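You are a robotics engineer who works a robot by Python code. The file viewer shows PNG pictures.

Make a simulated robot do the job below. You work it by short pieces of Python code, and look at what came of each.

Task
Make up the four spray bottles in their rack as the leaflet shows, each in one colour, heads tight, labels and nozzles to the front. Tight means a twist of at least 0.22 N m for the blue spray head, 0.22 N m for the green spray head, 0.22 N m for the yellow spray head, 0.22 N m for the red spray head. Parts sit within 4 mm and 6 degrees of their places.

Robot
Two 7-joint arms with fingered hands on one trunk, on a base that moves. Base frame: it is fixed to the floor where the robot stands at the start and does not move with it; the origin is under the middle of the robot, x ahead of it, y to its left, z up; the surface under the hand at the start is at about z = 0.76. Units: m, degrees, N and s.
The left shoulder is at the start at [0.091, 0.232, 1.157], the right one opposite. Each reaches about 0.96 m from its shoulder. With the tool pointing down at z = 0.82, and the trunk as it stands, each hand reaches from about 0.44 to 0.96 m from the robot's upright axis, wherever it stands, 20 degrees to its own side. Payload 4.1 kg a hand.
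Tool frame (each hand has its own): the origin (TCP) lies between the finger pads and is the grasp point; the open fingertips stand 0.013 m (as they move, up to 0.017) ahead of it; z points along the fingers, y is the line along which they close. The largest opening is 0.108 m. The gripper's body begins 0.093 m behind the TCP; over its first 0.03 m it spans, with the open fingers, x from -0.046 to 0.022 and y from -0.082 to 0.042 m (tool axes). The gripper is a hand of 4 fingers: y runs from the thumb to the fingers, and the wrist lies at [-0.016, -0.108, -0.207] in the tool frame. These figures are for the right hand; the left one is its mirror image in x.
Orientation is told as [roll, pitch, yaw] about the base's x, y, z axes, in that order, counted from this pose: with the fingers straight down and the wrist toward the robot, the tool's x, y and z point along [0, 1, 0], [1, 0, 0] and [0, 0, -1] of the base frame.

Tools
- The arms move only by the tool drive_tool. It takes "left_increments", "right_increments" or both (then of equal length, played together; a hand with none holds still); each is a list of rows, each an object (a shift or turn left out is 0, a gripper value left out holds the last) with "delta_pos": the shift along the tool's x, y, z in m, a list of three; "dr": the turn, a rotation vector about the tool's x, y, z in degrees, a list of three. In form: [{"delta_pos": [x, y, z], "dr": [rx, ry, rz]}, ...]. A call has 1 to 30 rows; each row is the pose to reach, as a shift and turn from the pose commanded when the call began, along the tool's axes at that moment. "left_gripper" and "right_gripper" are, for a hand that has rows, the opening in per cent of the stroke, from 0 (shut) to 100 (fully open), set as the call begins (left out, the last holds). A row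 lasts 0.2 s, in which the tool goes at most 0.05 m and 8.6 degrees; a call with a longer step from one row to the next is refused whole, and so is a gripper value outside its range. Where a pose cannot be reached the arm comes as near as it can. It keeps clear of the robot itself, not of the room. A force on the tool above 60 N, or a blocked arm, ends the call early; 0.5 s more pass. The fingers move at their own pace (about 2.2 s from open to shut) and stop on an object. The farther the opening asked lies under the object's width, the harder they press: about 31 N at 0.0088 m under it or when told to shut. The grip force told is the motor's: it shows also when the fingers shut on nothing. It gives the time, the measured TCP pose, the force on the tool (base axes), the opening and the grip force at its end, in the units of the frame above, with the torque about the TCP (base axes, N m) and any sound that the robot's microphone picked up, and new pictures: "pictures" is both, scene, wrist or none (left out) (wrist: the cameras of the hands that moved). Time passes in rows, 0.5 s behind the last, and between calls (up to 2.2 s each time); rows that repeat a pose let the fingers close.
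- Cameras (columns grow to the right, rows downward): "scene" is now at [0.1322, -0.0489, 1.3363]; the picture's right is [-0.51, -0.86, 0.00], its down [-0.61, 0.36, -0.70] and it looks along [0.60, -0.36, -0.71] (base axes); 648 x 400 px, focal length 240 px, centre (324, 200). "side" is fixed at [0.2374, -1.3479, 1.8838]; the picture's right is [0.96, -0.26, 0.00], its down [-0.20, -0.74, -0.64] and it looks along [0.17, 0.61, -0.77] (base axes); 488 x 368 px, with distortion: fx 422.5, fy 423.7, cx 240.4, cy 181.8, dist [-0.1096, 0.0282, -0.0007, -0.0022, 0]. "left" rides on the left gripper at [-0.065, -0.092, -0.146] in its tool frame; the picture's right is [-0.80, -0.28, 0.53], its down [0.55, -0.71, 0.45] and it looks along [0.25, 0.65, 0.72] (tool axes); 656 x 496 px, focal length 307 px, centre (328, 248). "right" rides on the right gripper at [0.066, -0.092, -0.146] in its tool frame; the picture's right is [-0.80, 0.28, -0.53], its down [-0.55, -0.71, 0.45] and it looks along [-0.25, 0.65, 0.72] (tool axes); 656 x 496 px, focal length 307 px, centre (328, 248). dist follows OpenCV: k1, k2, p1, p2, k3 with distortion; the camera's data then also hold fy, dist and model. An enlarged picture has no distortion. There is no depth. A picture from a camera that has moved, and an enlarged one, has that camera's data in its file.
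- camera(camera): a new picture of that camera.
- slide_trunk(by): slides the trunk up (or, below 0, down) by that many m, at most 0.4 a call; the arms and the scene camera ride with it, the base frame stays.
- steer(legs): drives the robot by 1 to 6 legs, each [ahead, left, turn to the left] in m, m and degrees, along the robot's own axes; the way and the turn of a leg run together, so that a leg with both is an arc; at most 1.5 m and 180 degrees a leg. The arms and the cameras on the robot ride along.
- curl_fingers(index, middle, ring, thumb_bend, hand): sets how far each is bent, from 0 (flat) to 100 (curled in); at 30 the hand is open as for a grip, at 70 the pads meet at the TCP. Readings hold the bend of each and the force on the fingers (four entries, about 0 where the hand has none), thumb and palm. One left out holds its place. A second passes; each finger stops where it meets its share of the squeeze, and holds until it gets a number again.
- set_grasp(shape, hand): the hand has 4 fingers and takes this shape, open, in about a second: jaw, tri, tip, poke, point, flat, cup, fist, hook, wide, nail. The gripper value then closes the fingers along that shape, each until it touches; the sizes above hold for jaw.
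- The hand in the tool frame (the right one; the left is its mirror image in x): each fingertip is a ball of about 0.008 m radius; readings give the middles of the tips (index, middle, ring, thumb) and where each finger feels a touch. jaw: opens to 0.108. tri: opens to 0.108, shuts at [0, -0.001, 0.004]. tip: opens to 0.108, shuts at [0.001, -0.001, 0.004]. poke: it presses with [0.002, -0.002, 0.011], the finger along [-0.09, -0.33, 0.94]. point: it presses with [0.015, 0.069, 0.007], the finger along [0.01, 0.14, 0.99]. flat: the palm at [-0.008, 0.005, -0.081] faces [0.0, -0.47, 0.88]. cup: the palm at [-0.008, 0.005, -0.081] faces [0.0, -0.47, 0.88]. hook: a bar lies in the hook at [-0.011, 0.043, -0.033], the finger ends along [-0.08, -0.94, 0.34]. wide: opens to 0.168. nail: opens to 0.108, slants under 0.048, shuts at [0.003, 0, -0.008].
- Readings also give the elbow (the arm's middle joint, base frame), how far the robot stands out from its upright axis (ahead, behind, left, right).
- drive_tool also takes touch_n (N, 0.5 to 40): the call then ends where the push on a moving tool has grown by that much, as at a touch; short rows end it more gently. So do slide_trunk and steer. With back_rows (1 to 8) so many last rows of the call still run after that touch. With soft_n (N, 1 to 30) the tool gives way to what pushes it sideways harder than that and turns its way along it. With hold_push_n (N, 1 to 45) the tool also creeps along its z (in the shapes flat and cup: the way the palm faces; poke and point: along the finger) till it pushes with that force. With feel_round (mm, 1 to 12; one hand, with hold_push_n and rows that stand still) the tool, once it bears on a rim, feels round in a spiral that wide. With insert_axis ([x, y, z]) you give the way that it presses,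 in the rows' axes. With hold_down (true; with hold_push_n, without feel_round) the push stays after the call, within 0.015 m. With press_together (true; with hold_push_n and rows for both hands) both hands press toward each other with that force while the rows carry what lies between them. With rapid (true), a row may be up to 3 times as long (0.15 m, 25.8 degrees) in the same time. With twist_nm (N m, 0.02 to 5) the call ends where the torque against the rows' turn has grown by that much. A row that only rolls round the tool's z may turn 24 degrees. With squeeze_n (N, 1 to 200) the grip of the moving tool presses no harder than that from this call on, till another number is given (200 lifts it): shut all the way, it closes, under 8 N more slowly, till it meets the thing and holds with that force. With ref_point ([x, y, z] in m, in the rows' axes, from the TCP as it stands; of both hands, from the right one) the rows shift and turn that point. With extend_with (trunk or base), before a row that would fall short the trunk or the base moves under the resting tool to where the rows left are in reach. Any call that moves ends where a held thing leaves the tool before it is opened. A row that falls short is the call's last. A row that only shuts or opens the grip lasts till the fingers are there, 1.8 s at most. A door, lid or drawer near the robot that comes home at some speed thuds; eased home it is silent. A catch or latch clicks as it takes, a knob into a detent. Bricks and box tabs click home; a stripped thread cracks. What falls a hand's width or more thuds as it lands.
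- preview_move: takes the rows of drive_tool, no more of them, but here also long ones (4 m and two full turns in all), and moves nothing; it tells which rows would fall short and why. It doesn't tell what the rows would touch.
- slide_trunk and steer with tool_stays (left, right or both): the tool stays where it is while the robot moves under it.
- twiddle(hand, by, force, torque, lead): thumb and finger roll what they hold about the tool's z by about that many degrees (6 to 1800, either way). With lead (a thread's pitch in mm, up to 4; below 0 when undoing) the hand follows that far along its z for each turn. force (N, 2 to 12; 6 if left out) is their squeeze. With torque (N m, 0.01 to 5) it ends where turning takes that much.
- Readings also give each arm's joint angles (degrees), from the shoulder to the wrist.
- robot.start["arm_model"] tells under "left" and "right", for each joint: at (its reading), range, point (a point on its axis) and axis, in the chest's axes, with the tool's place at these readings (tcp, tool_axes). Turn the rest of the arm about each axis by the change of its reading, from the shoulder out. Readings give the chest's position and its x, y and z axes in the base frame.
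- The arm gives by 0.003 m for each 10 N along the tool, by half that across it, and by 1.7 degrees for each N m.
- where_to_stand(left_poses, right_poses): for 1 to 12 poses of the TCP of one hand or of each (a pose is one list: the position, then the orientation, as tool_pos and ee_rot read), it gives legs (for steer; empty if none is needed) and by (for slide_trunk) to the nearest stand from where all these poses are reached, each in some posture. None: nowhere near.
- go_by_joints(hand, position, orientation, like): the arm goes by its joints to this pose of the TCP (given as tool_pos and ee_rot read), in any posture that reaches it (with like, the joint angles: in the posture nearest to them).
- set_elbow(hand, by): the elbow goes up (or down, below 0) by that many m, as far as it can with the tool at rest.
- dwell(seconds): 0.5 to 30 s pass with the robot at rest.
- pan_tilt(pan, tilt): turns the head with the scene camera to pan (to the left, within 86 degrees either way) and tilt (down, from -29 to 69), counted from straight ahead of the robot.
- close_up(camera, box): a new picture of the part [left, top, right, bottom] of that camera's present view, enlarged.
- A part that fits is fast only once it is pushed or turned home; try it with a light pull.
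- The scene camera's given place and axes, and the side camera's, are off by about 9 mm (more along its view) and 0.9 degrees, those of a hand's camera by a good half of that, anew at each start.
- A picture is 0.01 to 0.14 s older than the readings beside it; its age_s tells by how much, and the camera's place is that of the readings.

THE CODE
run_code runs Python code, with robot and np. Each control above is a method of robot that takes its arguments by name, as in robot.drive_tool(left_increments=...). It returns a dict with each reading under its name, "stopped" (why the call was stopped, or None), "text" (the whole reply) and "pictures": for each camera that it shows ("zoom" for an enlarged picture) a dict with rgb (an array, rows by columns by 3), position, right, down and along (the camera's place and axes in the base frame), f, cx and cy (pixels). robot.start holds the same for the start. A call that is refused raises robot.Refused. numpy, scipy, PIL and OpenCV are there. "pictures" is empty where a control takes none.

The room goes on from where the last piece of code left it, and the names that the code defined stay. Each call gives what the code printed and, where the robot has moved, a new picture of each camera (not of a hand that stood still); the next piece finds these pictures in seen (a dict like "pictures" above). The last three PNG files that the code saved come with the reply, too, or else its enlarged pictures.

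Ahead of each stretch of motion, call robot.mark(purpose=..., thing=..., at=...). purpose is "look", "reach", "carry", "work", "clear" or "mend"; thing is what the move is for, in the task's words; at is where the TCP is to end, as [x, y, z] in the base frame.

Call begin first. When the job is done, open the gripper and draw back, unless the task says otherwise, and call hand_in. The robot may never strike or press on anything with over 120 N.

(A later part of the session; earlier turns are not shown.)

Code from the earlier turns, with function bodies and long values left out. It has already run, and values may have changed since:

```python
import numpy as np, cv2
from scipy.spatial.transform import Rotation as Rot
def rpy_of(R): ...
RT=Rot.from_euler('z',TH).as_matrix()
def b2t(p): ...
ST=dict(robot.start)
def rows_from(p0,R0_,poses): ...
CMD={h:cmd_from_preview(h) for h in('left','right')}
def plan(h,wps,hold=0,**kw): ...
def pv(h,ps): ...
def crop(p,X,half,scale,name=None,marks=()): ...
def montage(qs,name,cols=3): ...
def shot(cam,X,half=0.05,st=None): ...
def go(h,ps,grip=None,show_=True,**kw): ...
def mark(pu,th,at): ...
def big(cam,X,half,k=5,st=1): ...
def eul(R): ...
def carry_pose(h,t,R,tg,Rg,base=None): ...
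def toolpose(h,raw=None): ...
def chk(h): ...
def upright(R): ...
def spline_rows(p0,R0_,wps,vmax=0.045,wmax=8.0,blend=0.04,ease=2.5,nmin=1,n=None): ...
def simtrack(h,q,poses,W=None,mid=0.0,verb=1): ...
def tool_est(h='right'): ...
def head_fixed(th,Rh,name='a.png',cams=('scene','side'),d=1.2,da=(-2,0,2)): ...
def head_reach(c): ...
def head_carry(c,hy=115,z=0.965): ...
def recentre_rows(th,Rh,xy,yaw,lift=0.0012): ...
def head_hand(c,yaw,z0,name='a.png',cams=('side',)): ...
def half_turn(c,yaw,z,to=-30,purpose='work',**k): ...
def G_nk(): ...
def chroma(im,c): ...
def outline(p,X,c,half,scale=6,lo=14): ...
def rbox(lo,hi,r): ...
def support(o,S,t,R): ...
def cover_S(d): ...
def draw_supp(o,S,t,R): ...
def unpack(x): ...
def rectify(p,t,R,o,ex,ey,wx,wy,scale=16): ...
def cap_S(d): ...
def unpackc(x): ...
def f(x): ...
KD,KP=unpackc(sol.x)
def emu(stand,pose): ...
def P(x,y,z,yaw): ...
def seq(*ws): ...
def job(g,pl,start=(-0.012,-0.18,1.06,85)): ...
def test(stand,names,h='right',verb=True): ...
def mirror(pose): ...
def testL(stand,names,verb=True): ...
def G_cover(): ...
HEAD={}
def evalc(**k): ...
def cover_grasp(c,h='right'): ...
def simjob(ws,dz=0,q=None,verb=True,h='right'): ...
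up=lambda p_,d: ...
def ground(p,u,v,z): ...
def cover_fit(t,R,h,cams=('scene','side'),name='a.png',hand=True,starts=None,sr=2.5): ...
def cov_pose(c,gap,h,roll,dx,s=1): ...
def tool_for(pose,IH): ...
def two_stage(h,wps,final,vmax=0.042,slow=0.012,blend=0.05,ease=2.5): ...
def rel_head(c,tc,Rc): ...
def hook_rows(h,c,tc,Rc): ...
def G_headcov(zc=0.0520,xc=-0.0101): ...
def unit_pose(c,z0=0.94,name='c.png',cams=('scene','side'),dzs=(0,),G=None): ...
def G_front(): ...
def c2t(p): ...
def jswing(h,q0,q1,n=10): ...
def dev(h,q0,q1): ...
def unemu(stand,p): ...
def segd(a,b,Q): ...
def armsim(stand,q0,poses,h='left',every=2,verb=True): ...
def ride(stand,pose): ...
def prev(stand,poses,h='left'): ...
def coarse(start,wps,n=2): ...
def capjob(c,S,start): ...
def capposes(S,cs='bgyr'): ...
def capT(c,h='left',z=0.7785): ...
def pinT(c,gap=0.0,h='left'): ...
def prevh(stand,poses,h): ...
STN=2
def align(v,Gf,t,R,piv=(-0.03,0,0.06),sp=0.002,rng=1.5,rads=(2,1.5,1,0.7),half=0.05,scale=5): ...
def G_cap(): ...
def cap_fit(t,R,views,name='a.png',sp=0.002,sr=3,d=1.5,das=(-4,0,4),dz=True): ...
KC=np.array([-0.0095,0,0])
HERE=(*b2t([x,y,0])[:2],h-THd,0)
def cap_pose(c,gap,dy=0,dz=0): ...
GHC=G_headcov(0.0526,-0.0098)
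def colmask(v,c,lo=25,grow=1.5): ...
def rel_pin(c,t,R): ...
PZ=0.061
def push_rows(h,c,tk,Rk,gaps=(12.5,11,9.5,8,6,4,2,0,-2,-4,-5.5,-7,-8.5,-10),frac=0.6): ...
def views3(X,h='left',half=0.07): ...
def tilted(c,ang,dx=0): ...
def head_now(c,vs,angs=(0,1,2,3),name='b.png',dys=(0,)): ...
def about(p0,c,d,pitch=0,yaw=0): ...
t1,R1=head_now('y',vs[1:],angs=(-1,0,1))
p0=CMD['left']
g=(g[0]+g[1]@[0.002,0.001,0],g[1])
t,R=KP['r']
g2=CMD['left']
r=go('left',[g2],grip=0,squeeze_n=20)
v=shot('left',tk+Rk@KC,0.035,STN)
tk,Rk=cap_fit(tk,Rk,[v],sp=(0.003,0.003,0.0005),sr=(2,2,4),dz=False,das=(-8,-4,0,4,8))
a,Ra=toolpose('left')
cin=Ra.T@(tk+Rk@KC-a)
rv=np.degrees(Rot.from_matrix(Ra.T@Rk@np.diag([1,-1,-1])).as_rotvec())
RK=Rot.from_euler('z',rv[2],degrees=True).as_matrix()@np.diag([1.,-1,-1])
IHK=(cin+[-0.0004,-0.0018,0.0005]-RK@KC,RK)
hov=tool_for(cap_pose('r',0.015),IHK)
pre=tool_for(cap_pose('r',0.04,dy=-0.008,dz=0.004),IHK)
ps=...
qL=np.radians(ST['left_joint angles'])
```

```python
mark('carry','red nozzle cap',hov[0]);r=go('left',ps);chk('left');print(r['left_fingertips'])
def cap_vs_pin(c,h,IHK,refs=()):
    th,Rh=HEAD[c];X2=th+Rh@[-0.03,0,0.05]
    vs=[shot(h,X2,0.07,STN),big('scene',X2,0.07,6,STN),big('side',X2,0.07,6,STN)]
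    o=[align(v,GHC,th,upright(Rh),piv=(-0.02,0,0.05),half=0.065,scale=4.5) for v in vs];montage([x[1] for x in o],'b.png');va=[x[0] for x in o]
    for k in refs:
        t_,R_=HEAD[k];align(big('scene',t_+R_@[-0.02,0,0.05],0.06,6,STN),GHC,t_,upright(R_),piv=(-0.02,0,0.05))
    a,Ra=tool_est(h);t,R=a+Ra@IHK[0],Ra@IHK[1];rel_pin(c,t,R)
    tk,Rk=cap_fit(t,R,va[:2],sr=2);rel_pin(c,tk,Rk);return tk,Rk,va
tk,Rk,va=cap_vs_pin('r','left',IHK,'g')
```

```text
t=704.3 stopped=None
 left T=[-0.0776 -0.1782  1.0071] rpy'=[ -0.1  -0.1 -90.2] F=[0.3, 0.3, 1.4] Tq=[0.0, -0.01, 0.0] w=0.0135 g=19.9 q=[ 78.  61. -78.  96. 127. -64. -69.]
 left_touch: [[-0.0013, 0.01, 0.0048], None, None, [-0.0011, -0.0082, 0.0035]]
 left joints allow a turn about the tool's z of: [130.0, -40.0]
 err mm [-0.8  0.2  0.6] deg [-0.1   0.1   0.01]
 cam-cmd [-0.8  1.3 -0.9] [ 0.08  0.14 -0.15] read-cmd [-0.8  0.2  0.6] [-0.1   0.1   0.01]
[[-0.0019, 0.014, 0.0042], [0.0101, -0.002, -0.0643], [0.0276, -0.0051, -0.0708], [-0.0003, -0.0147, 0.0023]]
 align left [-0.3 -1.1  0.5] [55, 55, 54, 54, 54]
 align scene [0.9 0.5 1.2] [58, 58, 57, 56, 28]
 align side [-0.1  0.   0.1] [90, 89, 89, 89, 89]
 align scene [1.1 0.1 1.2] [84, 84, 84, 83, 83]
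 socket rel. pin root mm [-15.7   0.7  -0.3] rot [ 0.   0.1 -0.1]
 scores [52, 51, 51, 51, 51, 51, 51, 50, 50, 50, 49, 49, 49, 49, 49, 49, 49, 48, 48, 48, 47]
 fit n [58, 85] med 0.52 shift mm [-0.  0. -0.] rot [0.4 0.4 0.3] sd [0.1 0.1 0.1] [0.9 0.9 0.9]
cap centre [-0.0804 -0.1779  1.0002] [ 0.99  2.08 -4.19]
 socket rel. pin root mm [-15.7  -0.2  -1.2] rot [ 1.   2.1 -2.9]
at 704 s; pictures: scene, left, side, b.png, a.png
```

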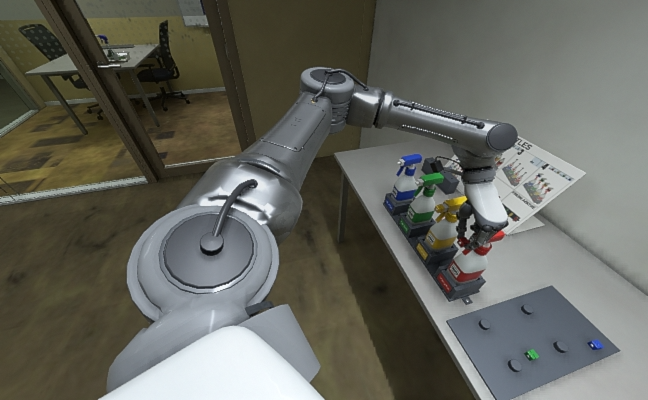

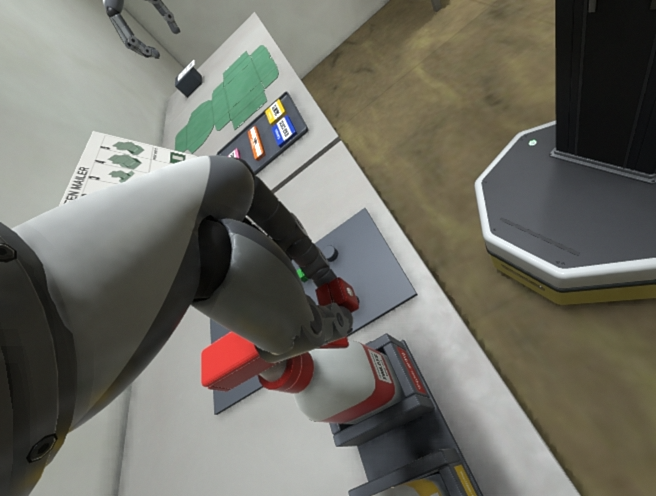

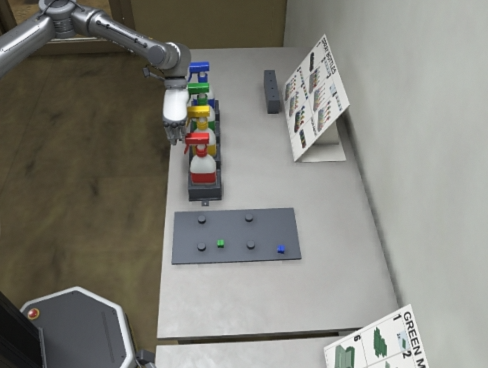

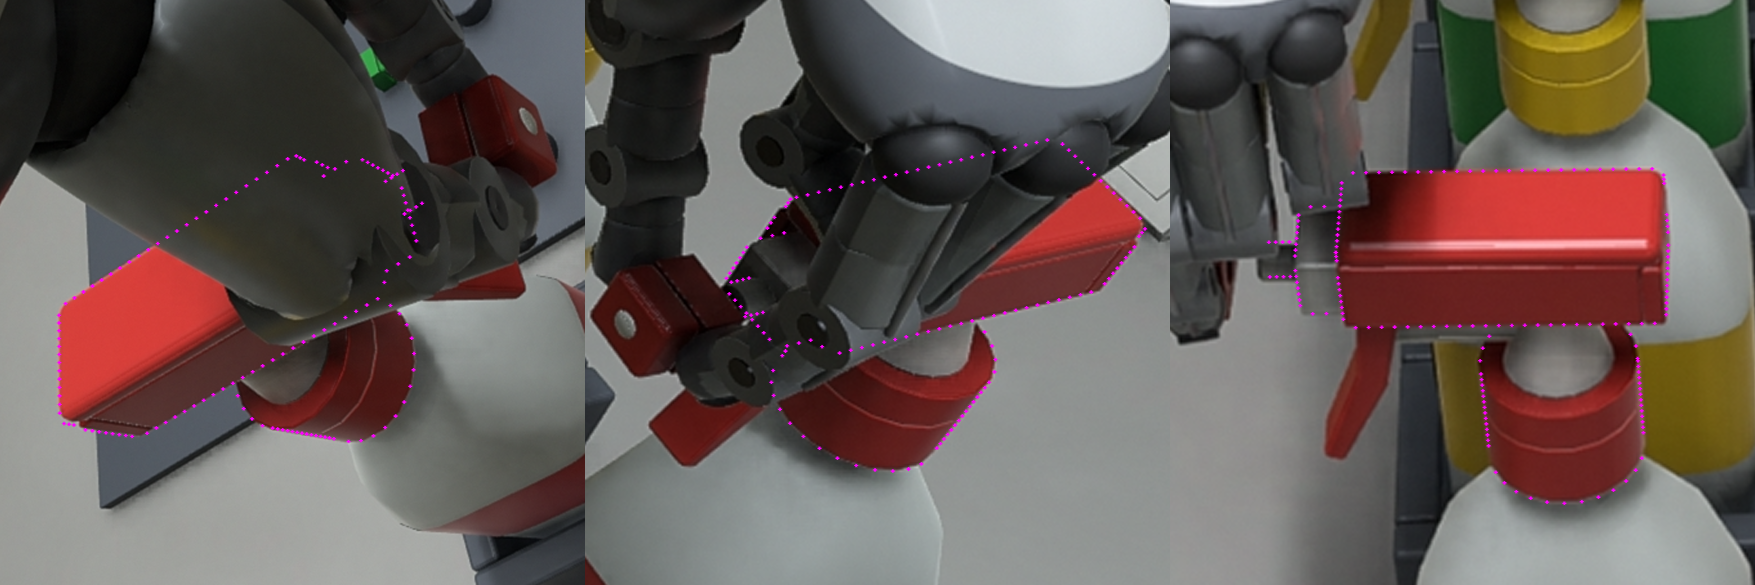

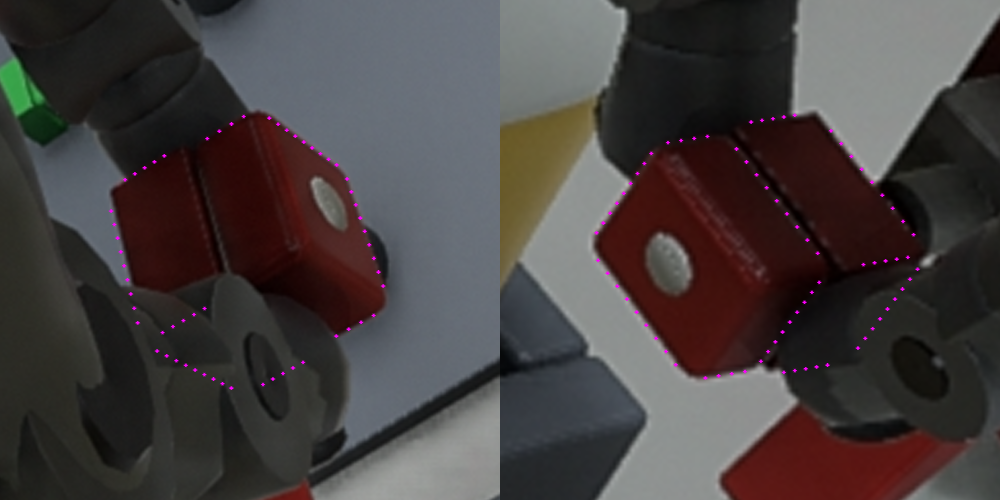

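```python
PUSH=[(12.5,0.2),(11,0.3),(9.5,0.3),(8,0.4),(6,0.9),(4,1.8),(2,2.7),(0,3.6),(-2,4.3),(-4,4.6),(-6,4.8),(-8,4.9),(-10,5.0),(-12,5.2),(-13.5,5.4),(-15,5.6),(-16,5.6)]
def push_rows(h,c,tk,Rk,frac=0.7):
    out=[]
    for g_,dz in PUSH:
        t,R=cap_pose(c,g_*1e-3,dz=dz*1e-3);R=R@Rot.from_euler('y',0.5+2.5*min(1,dz/4.6),degrees=True).as_matrix();rv=Rot.from_matrix(R@Rk.T).as_rotvec()
        out.append(carry_pose(h,tk,Rk,t,Rot.from_rotvec(rv*frac).as_matrix()@Rk))
    return out
ps=push_rows('left','r',tk,Rk)
mark('work','red nozzle cap',ps[-2][0]);r=go('left',ps,touch_n=8);print(r.get('heard'));chk('left')
th,Rh=HEAD['r'];X=th+Rh@[-0.05,0,0.063];vs=views3(X)
montage([crop(v,X,0.035,8) for v in vs],'a.png')
t1,R1=head_now('r',vs[1:],angs=(1.5,2,2.5,3,3.5,4))
```

```text
t=708.0 stopped=stopped in row 16 (left hand): the force on the tool changed by as much as was asked; the commanded pose now lies on the row's line, as far along as the tool got
 left T=[-0.0504 -0.1786  1.0128] rpy'=[ -1.1  -0.3 -88.1] F=[-1.9, 0.6, -0.6] Tq=[-0.01, -0.01, 0.01] w=0.0135 g=19.8 q=[ 79.  57. -77.  90. 128. -66. -68.]
 left_touch: [[-0.0019, 0.0102, 0.0044], None, None, [-0.0012, -0.0075, 0.0033]]
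 left joints allow a turn about the tool's z of: [130.0, -40.0]
 stopped in row 16 (left hand): the force on the tool changed by as much as was asked; the commanded pose now lies on the row's line, as far along as the tool got
 err mm [-5.5  0.5 -0.5] deg [0.34 0.43 0.05]
None
 cam-cmd [-0.2  0.1 -0.8] [ 0.33  0.48 -0.07] read-cmd [0.8 0.4 0.3] [0.32 0.43 0.05]
[145, 145, 144, 144, 120, 83]
 fit n [70, 120] med 0.49 shift mm [ 0.  0. -0.] rot [-0.   0.1  0. ] sd [0.1 0.1 0.2] [0.2 0.2 0.2]
head [ 0.0085 -0.1785  0.9417] [0.01 2.84 0.15]
at 708 s; pictures: scene, left, side, a.png, b.png
```

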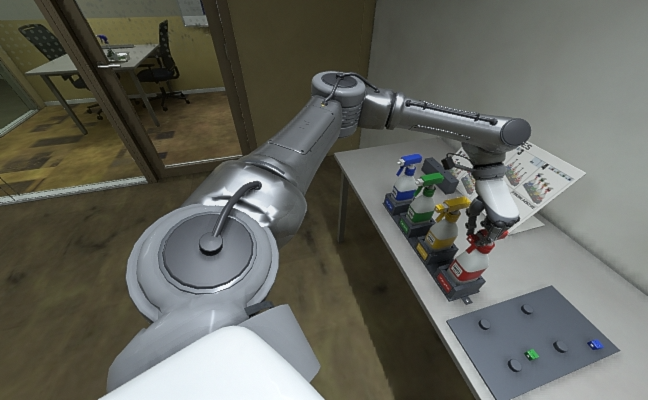

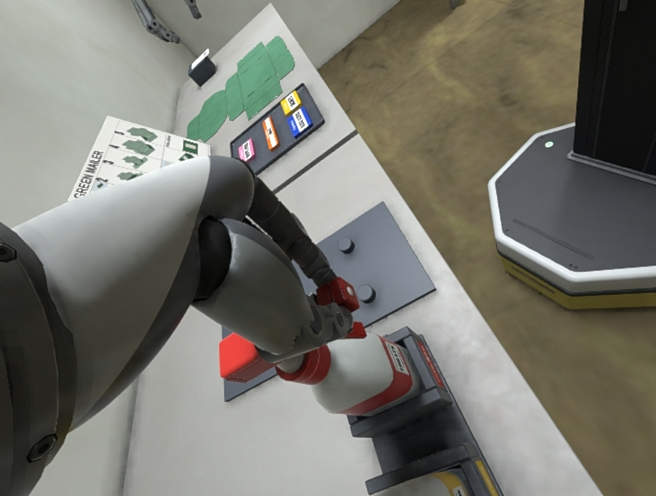

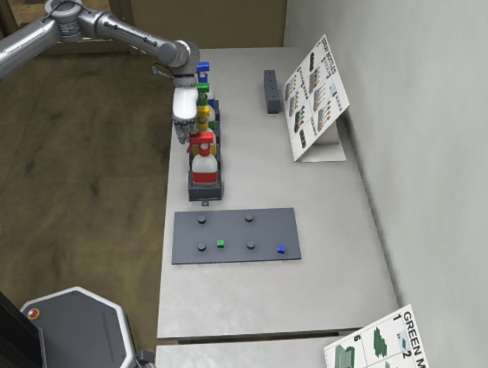

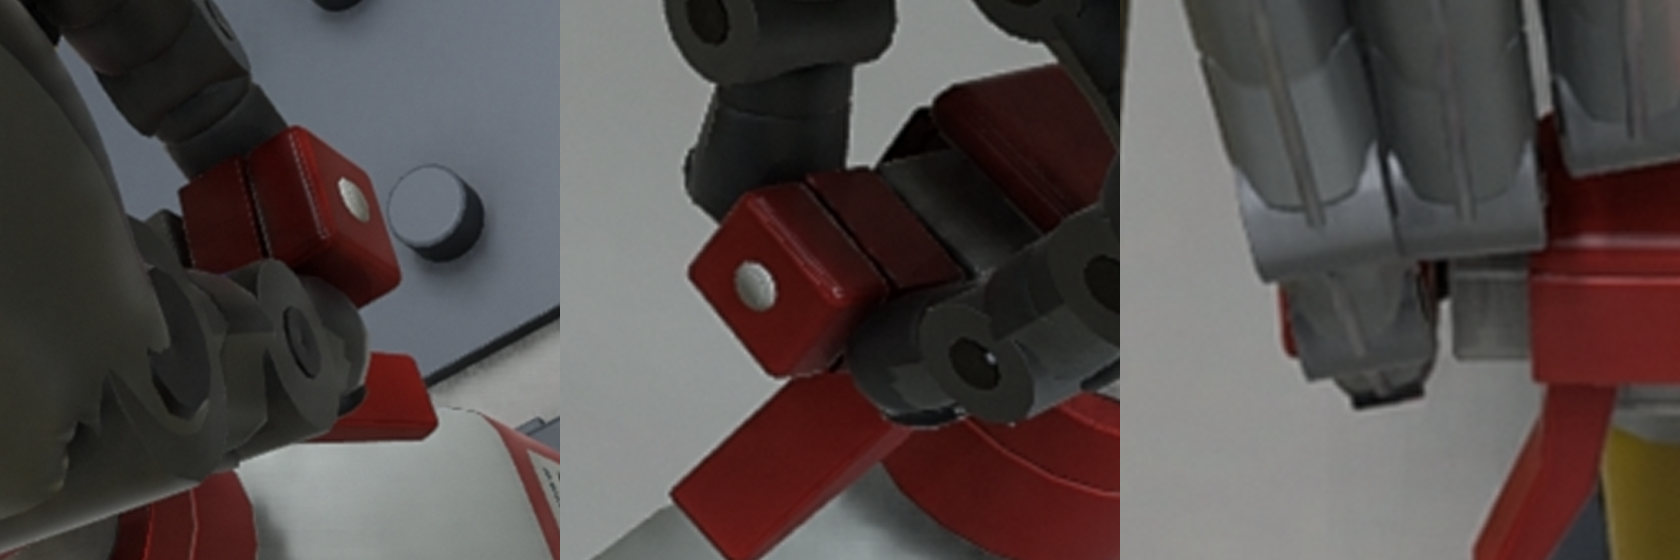

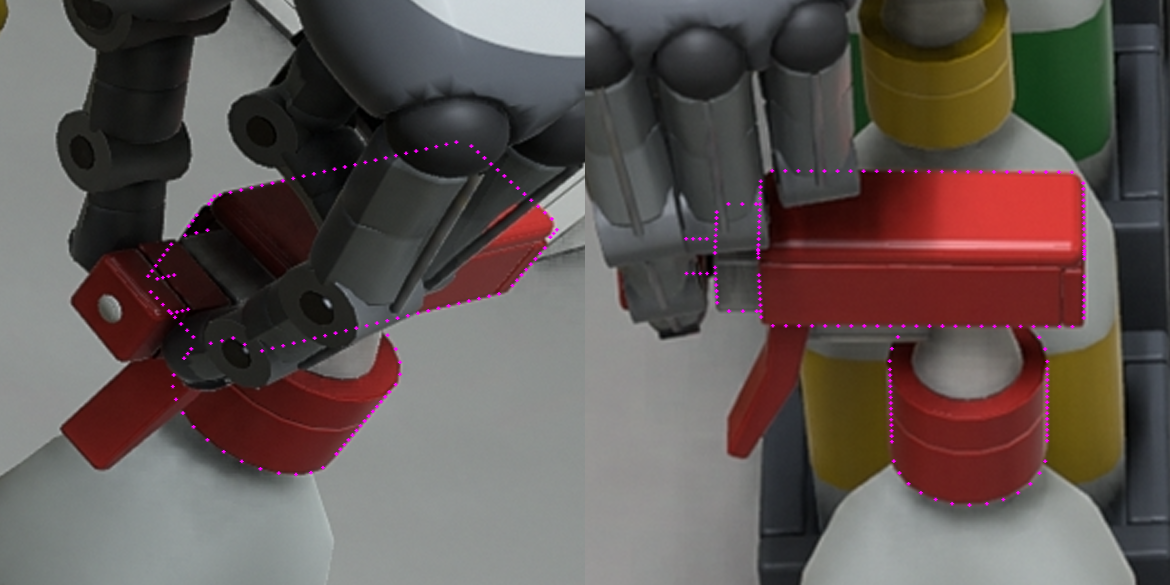

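```python
p0=CMD['left'];cc=p0[0]+p0[1]@[-0.003,0,0.0055]
ps=[about(p0,cc,[x,0,0.08*x]) for x in(2,4,5.5,7,8.2,9)]
mark('work','red nozzle cap',ps[-1][0]);r=go('left',ps,touch_n=13);print(r.get('heard'));chk('left')
vs=views3(X);montage([crop(v,X,0.035,8) for v in vs],'a.png')
t1,R1=head_now('r',vs[1:],angs=(2.5,3,3.5,4),name=None)
```

```text
t=709.9 stopped=stopped in row 6 (left hand): the force on the tool changed by as much as was asked; the commanded pose now lies on the row's line, as far along as the tool got
 left T=[-0.0498 -0.1781  1.0122] rpy'=[ -1.3  -0.5 -88. ] F=[-5.8, 2.5, -0.8] Tq=[0.03, 0.02, 0.01] w=0.0135 g=19.9 q=[ 79.  57. -76.  89. 128. -67. -68.]
 left_touch: [[-0.0022, 0.0103, 0.0039], None, None, [-0.0014, -0.008, 0.003]]
 left joints allow a turn about the tool's z of: [130.0, -40.0]
 heard: snap
 stopped in row 6 (left hand): the force on the tool changed by as much as was asked; the commanded pose now lies on the row's line, as far along as the tool got
 err mm [-7.6  1.  -1. ] deg [0.11 0.63 0.15]
snap
 cam-cmd [-1.6 -0.4 -1.3] [0.25 0.51 0.1 ] read-cmd [-2.1  1.1 -0.1] [0.12 0.62 0.15]
[149, 148, 148, 79]
 fit n [74, 118] med 0.38 shift mm [-0.  0.  0.] rot [ 0.  -0.  -0.1] sd [0.1 0.1 0.2] [0.2 0.2 0.2]
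head [ 0.0079 -0.1782  0.9417] [ 0.02  2.77 -0.02]
at 710 s; pictures: scene, side, a.png
```

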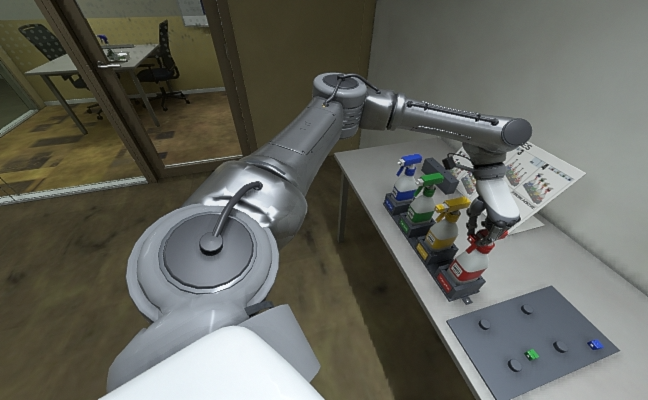

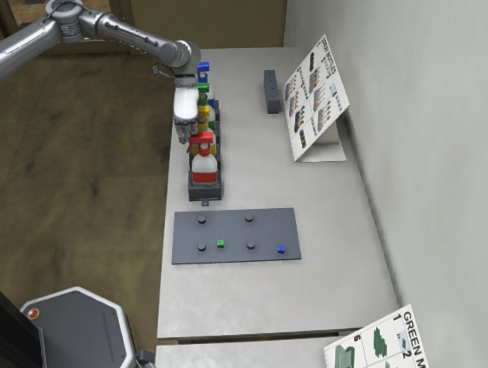

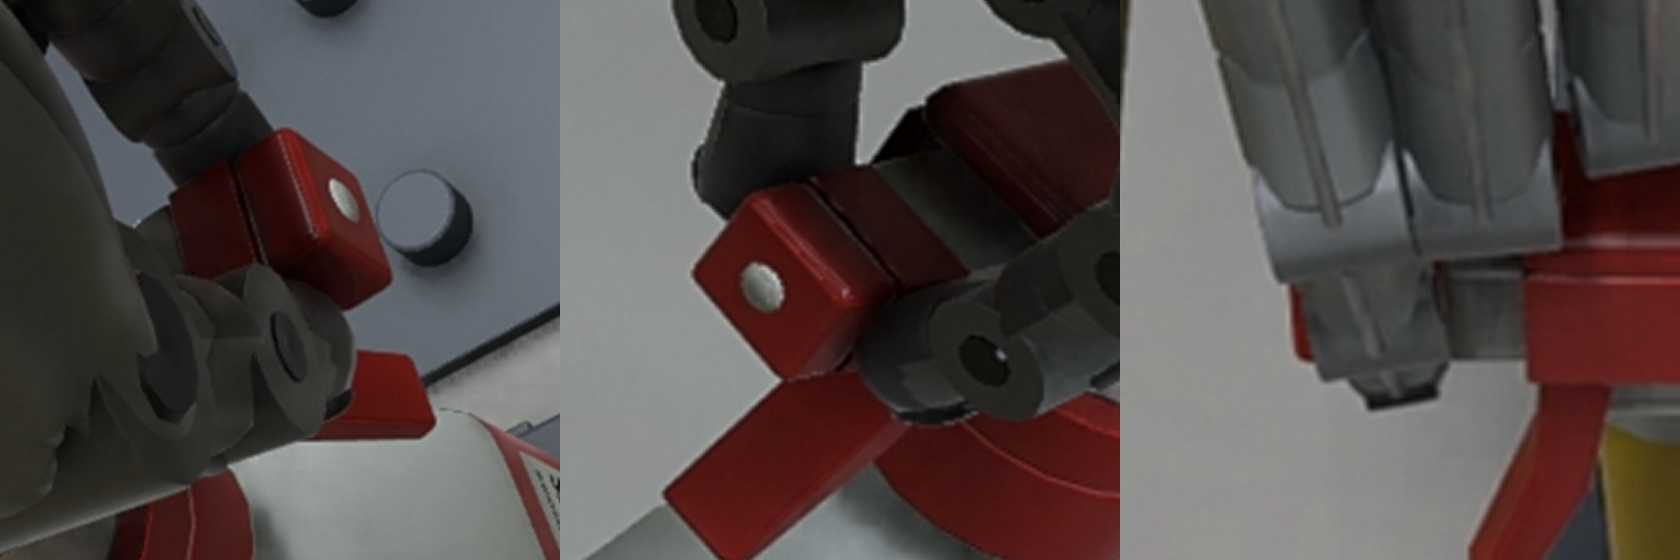

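```python
def pull_check(h,c,t1,R1,load,name):
    p0=CMD[h];cc=p0[0]+p0[1]@[0,0,0.0055];th,Rh=HEAD[c];Kc=np.array([-0.0644,0,PZ])
    d=RT.T@((th+upright(Rh)@Kc)-(t1+R1@Kc))*1e3;lean=eul(R1)[1];d[0]-=load;d[1]*=0.5;print('to upright',d.round(1))
    way=[([-load,0,0],0)]+[([-load+(d[0]+load)*u,d[1]*u,(d[2]+0.3)*u],-lean*u) for u in(0.3,0.65,1)]+[([d[0]-x,d[1],d[2]+0.3-0.1*x],-lean-0.25*min(x,10.5)) for x in(4,8,11,12.5)]
    ps=[about(p0,cc,a,b) for a,b in way];mark('work',name,ps[-1][0]);r=go(h,ps);print(r.get('heard'))
    return [ps[-2],ps[-3],ps[-4],about(p0,cc,np.array(way[3][0])+[-0.7,0,0],way[3][1]),about(p0,cc,np.array(way[3][0])+[0.3,0,0],way[3][1])]
back=pull_check('left','r',t1,R1,2.7,'red nozzle cap')
X=th+Rh@[-0.062,0,0.06];vs=views3(X);montage([crop(v,X,0.035,8) for v in vs],'a.png')
t2,R2=head_now('r',vs[1:],angs=(-3,-2.5,-2,-1,0),name=None)
```

```text
to upright [-14.   -0.2  -4.7]
t=712.0 stopped=None
 left T=[-0.072  -0.179   1.0065] rpy'=[  4.6  -0.9 -88.1] F=[3.8, -1.1, -1.8] Tq=[0.03, -0.01, 0.05] w=0.0135 g=19.7 q=[ 76.  63. -76. 100. 124. -59. -67.]
 left_touch: [[-0.0015, 0.0101, 0.0042], None, None, [-0.0007, -0.0084, 0.0016]]
 left joints allow a turn about the tool's z of: [140.0, -40.0]
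 err mm [ 2.7  0.4 -0.1] deg [-0.09  0.11  0.12]
None
[148, 99, 92, 82, 75]
 fit n [77, 117] med 0.50 shift mm [-0.  0.  0.] rot [ 0.  -0.1 -0.3] sd [0.1 0.1 0.2] [0.2 0.2 0.2]
head [-0.0071 -0.1784  0.9427] [ 0.31 -3.25  0.04]
at 712 s; pictures: scene, left, side, a.png
```

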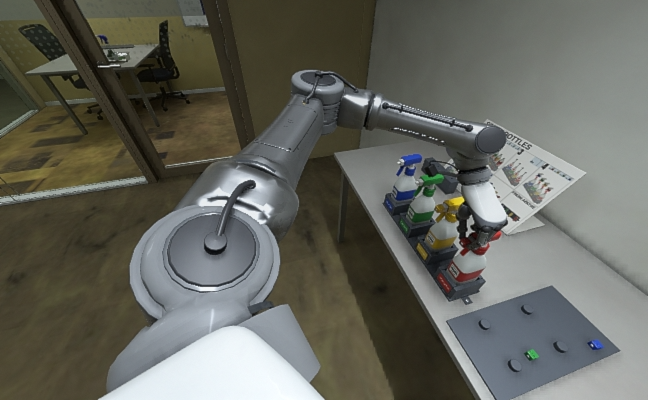

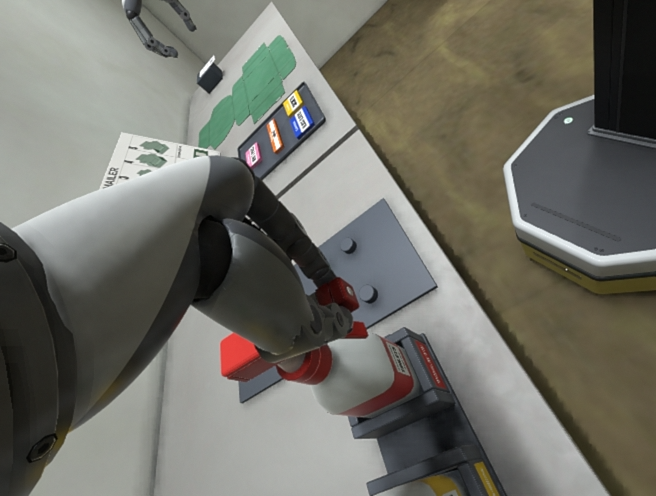

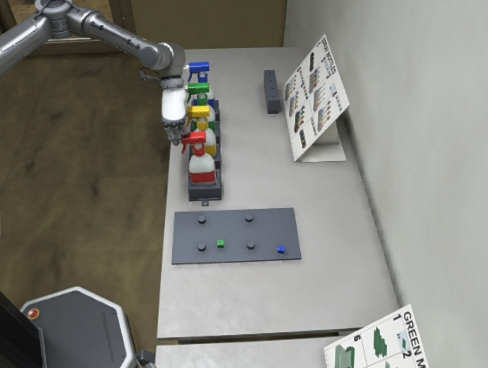

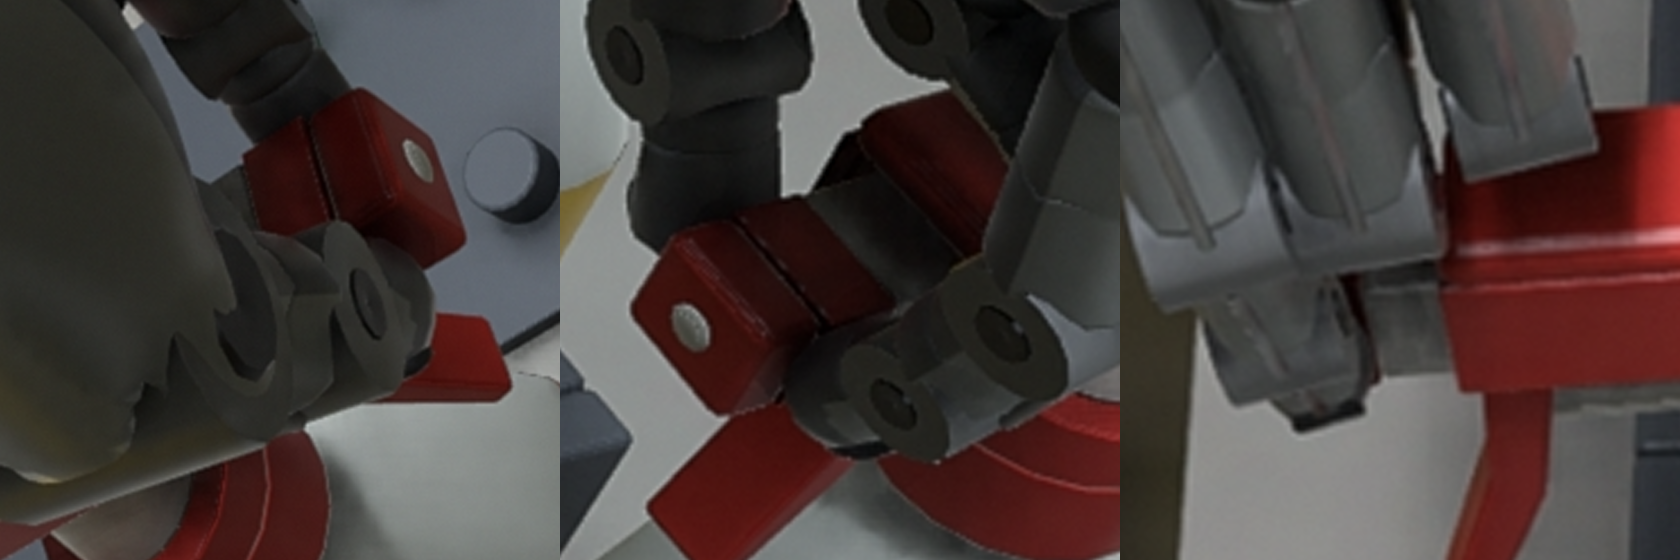

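```python
mark('work','red nozzle cap',back[-1][0]);r=go('left',back)
mark('clear','red nozzle cap',back[-1][0]);r=go('left',[back[-1]],grip=36)
vs=views3(X);montage([crop(v,X,0.035,8) for v in vs],'a.png')
t1,R1=head_now('r',vs[1:],angs=(-1,0,1))
```

```text
t=713.5 stopped=None
 left T=[-0.0622 -0.1804  1.0075] rpy'=[  2.2  -0.6 -88. ] F=[-0.1, 0.6, -2.1] Tq=[-0.01, 0.02, 0.02] w=0.0135 g=19.8 q=[ 77.  60. -76.  96. 125. -62. -67.]
 left_touch: [[-0.0022, 0.0098, 0.0044], None, None, [-0.0005, -0.0077, 0.0026]]
 left joints allow a turn about the tool's z of: [130.0, -40.0]
 err mm [-0.6 -1.  -0.4] deg [ 0.13 -0.11  0.19]
t=715.1 stopped=None
 left T=[-0.0621 -0.1804  1.0078] rpy'=[  2.2  -0.6 -88. ] F=[-0.2, -0.4, 0.3] Tq=[0.01, 0.01, -0.01] w=0.04 g=0.1 q=[ 77.  60. -76.  96. 125. -62. -67.]
 left_mean force: [0.14, -0.03, -0.16]
 right_mean force: [0.17, -0.03, -0.08]
 left joints allow a turn about the tool's z of: [130.0, -40.0]
 err mm [-0.5 -1.  -0.1] deg [ 0.13 -0.11  0.19]
[137, 134, 119]
 fit n [70, 113] med 0.48 shift mm [ 0.  -0.   0.1] rot [0.1 0.2 0.1] sd [0.1 0.1 0.2] [0.2 0.2 0.2]
head [-0.0004 -0.1796  0.94  ] [ 0.62 -0.41  0.08]
at 715 s; pictures: scene, left, side, a.png, b.png
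```

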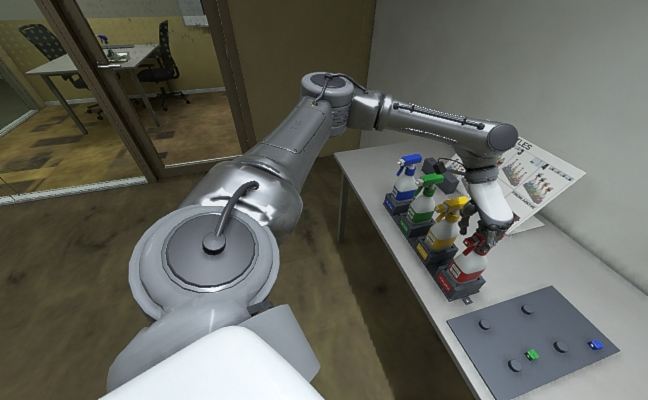

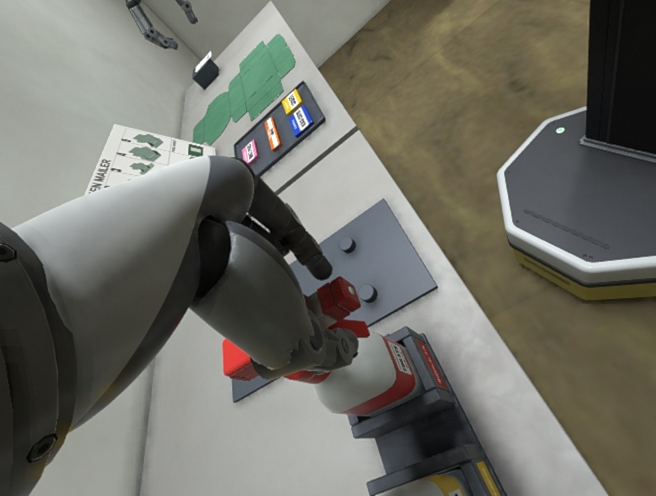

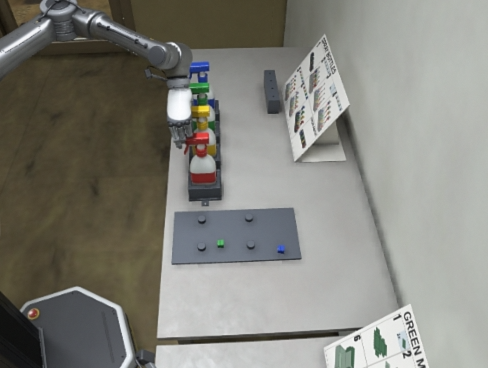

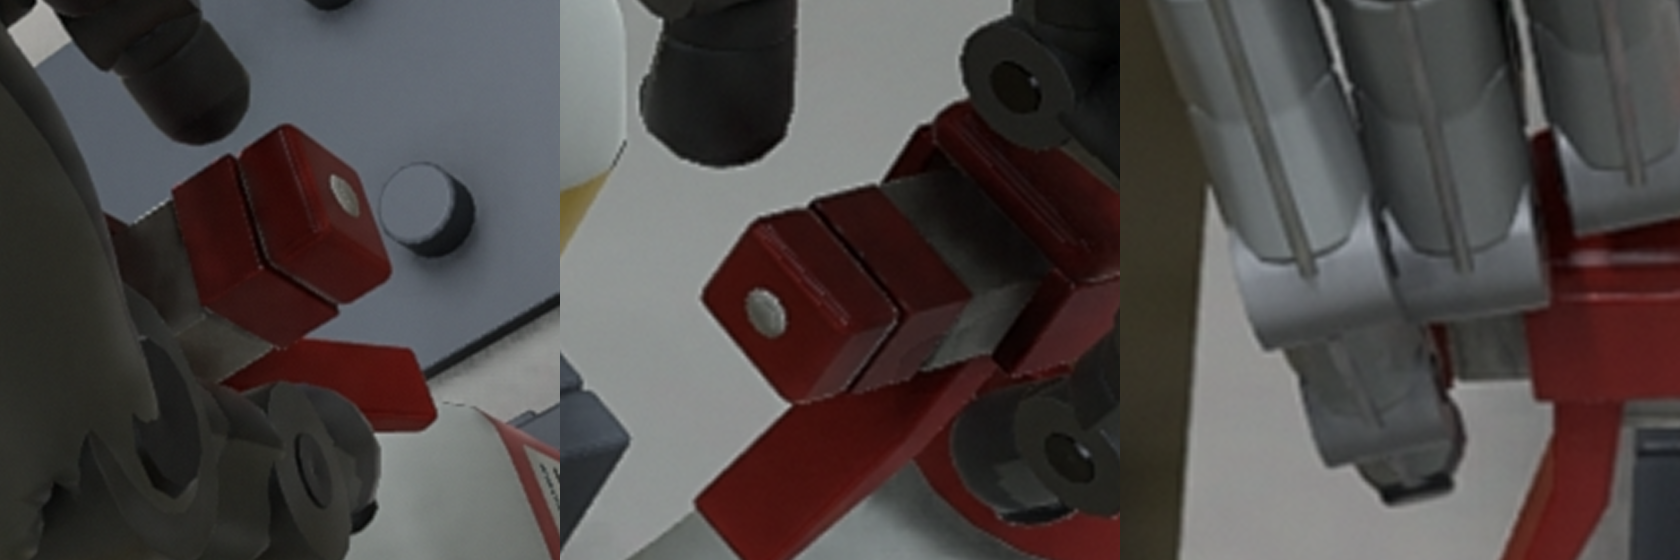

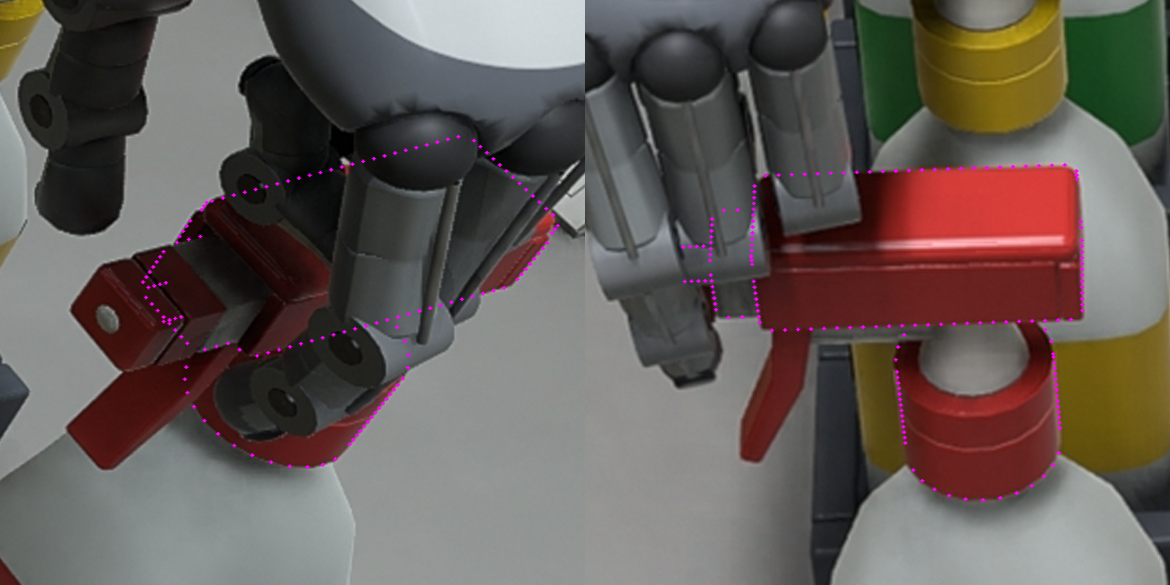

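```python
HEAD['r']=(t1*[1,1,0]+[0,0,0.94],upright(R1))
p0=CMD['left'];psL=plan('left',[(p0[0]+RT@[-0.015,0,0.07],p0[1]),P(-0.16,0.02,1.09,-50),P(-0.36,0.19,1.06,-20)],blend=[0.035,0.12,0.1],vmax=0.047);pv('left',psL)
qL=np.radians(ST['left_joint angles']);armsim(HERE,qL,psL,every=3)
qR=np.radians(ST['right_joint angles'])
for S in((-0.47,-0.10,0,0),(-0.47,-0.02,-10,0)):
  s0=ride(S,CMD['right']);print(S,b2t(s0[0]),rpy_of(RT.T@s0[1]));g=capT('g','right',0.7815)
  for w in ([P(0.13,-0.52,1.0,25),up(g,0.1),g],[P(0.15,-0.50,0.98,10),up(g,0.1),g],[P(0.08,-0.5,0.97,15),up(g,0.1),g]):
    ps=spline_rows(*s0,w,blend=0.06);o=simtrack('right',qR,[emu(S,p_) for p_ in ps]);print(len(ps),'min|j6|',min(abs(x[0][5]) for x in o).round(0),o[len(o)//3][0].round(0),o[-1][0].round(0),prevh(S,ps,'right'))
```

```text
14 rows: every row is in reach
[-0.065 -0.179  1.022] -88 [ 78.  60. -75.  95. 126. -64. -67.] e0.000 el [-0.38  0.03  1.3 ] d 0.220
[-0.11  -0.1    1.083] -73 [ 79.  75. -74. 102. 129. -62. -58.] e0.000 el [-0.47  0.06  1.34] d 0.301
[-0.178  0.022  1.085] -50 [ 75.  91. -76. 103. 130. -56. -52.] e0.000 el [-0.57  0.08  1.36] d 0.345
[-0.278  0.12   1.072] -32 [ 70. 106. -80. 103. 134. -50. -54.] e0.000 el [-0.66  0.06  1.38] d 0.410
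[-0.358  0.188  1.06 ] -20 [ 65. 113. -84.  98. 141. -48. -60.] e0.000 el [-0.7   0.05  1.4 ] d 0.480
[-0.36  0.19  1.06] -20 [ 65. 113. -84.  98. 141. -48. -60.] e0.000 el [-0.71  0.05  1.4 ] d 0.482
(-0.47, -0.1, 0, 0) [ 0.0193 -0.656   1.0708] [-0.1564  0.1193 -4.7207]
17 min|j6| 20.0 [ 25.  81. -31. 115.  77. -50.   6.] [ 27.  59. -44. 100.  95. -60. -64.] ok
19 min|j6| 20.0 [ 27.  77. -37. 116.  62. -50.  24.] [ 29.  61. -48. 100.  97. -57. -64.] ok
18 min|j6| 20.0 [ 21.  84. -39. 124.  65. -41.  19.] [ 31.  62. -51. 100.  98. -56. -64.] ok
(-0.47, -0.02, -10, 0) [-0.0847 -0.6525  1.0708] [ -0.1564   0.1193 -14.7207]
18 min|j6| 20.0 [ 38.  69. -34. 101.  82. -58.  -7.] [ 36.  50. -44.  84.  97. -72. -76.] ok
20 min|j6| 21.0 [ 38.  68. -38. 104.  64. -57.  20.] [ 37.  51. -47.  84.  99. -70. -76.] ok
19 min|j6| 20.0 [ 31.  74. -37. 112.  71. -51.  10.] [ 37.  51. -47.  84.  99. -70. -77.] ok
at 715 s; pictures: scene, side
```

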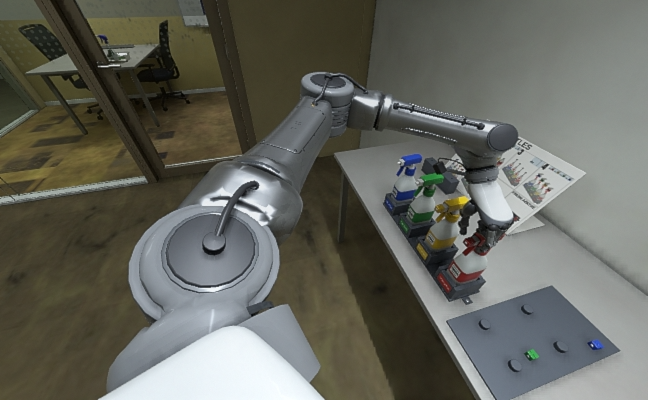

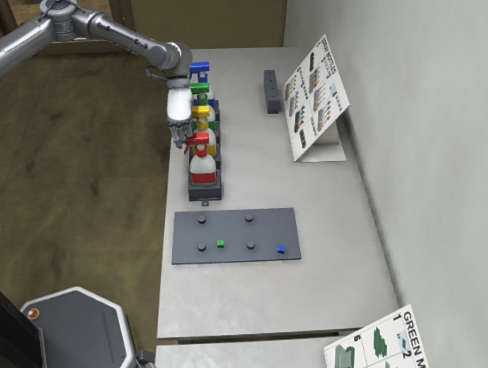

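```python
mark('clear','red nozzle cap',psL[-1][0]);r=go('left',psL)
def seqR(c,start):
    g=capT(c,'right',0.7815);tg=b2t(g[0]);yh=b2t(HEAD[c][0])[1];hov=pinT(c,0.015,'right');pre=pinT(c,0.045,'right')
    return [up(g,0.1),g,up(g,0.06),P(tg[0]*0.5+0.02,-0.34,1.07,88),P(-0.10,yh-0.10,1.075,90),up(pre,0.008),hov,pinT(c,-0.014,'right')]
for S in((-0.47,-0.10,0,0),(-0.47,-0.02,-10,0),(-0.50,-0.08,-10,0),(-0.49,-0.04,-5,0),(-0.47,-0.10,-15,0)):
    s0=ride(S,CMD['right']);print(S)
    for c in 'gb':
        ps=coarse(s0,[P(0.13,-0.52,1.0,25)]+seqR(c,s0),3);o=simtrack('right',qR,[emu(S,p_) for p_ in ps]);q,mn=armsim(S,qR,ps,'right',verb=False)
        print('  ',c,'clear %.3f'%mn,'min|j6|',min(abs(x[0][5]) for x in o[3:]).round(0),'maxj4',max(x[0][3] for x in o[3:]).round(0),o[8][0].round(0),o[-1][0].round(0),robot.preview_move(right_increments=rows_from(*CMD['right'],[emu(S,p_) for p_ in ps]))['text'].split('\n')[0][:100])
```

```text
t=718.8 stopped=None
 left T=[-0.3592  0.191   1.0606] rpy'=[ -0.1   0.1 -19.8] F=[0.2, 0.0, 0.4] Tq=[-0.01, 0.01, -0.01] w=0.0406 g=0.1 q=[ 60. 113. -79.  98. 142. -48. -61.]
 left joints allow a turn about the tool's z of: [150.0, -30.0]
 err mm [0.8 1.  0.6] deg [-0.06  0.13  0.19]
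(-0.47, -0.1, 0, 0)
   g clear 0.089 min|j6| 51.0 maxj4 143.0 [ 26.  59. -43. 100.  95. -61. -64.] [ 45.   6. -48. 122.  52. -94.   3.] every row is in reach
   b clear 0.137 min|j6| 55.0 maxj4 133.0 [ 49.  39. -42.  47.  98. -71. -82.] [ 70.   6. -68. 105.  62. -67.  14.] every row is in reach
(-0.47, -0.02, -10, 0)
   g clear 0.158 min|j6| 62.0 maxj4 142.0 [ 35.  50. -43.  84.  97. -72. -76.] [ 61.  21. -63. 125.  67. -72.   7.] every row is in reach
   b clear 0.219 min|j6| 64.0 maxj4 84.0 [  63.   24.  -37.   17.   91.  -79. -100.] [100. -22. -98.   3. 163. -87. -67.] right hand would fall short: row 6, 7, 8, 9, 10, 11, 12 (row 6: the arm is stretched; short by 0.003
(-0.5, -0.08, -10, 0)
   g clear 0.169 min|j6| 61.0 maxj4 133.0 [ 40.  45. -48.  83.  95. -69. -71.] [ 67.  14. -65. 113.  67. -68.   6.] every row is in reach
   b clear 0.225 min|j6| 62.0 maxj4 85.0 [ 66.  18. -39.  12.  92. -76. -99.] [102. -22. -94.   3. 163. -83. -68.] right hand would fall short: row 6, 7, 8, 9, 10, 11, 12 (row 6: the arm is stretched; short by 0.008
(-0.49, -0.04, -5, 0)
   g clear 0.159 min|j6| 59.0 maxj4 141.0 [ 32.  53. -41.  86.  97. -70. -74.] [ 61.  24. -62. 123.  66. -71.   8.] every row is in reach
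   b clear 0.112 min|j6| 62.0 maxj4 130.0 [ 58.  29. -35.  26.  91. -79. -95.] [ 64.   5. -61. 107.  63. -75.   4.] right hand would fall short: row 7, 8, 9, 10, 11, 12 (row 7: the arm is stretched; short by 0.011 m 
(-0.47, -0.1, -15, 0)
   g clear 0.171 min|j6| 61.0 maxj4 132.0 [ 42.  42. -53.  88.  93. -68. -67.] [ 70.   7. -69. 112.  66. -67.   9.] every row is in reach
   b clear 0.241 min|j6| 62.0 maxj4 90.0 [ 66.  13. -42.  17.  92. -75. -95.] [103. -22. -89.   3. 163. -87. -70.] right hand would fall short: row 7, 8, 9, 10, 11, 12 (row 7: the arm is stretched; short by 0.009 m
at 719 s; pictures: scene, left, side
```

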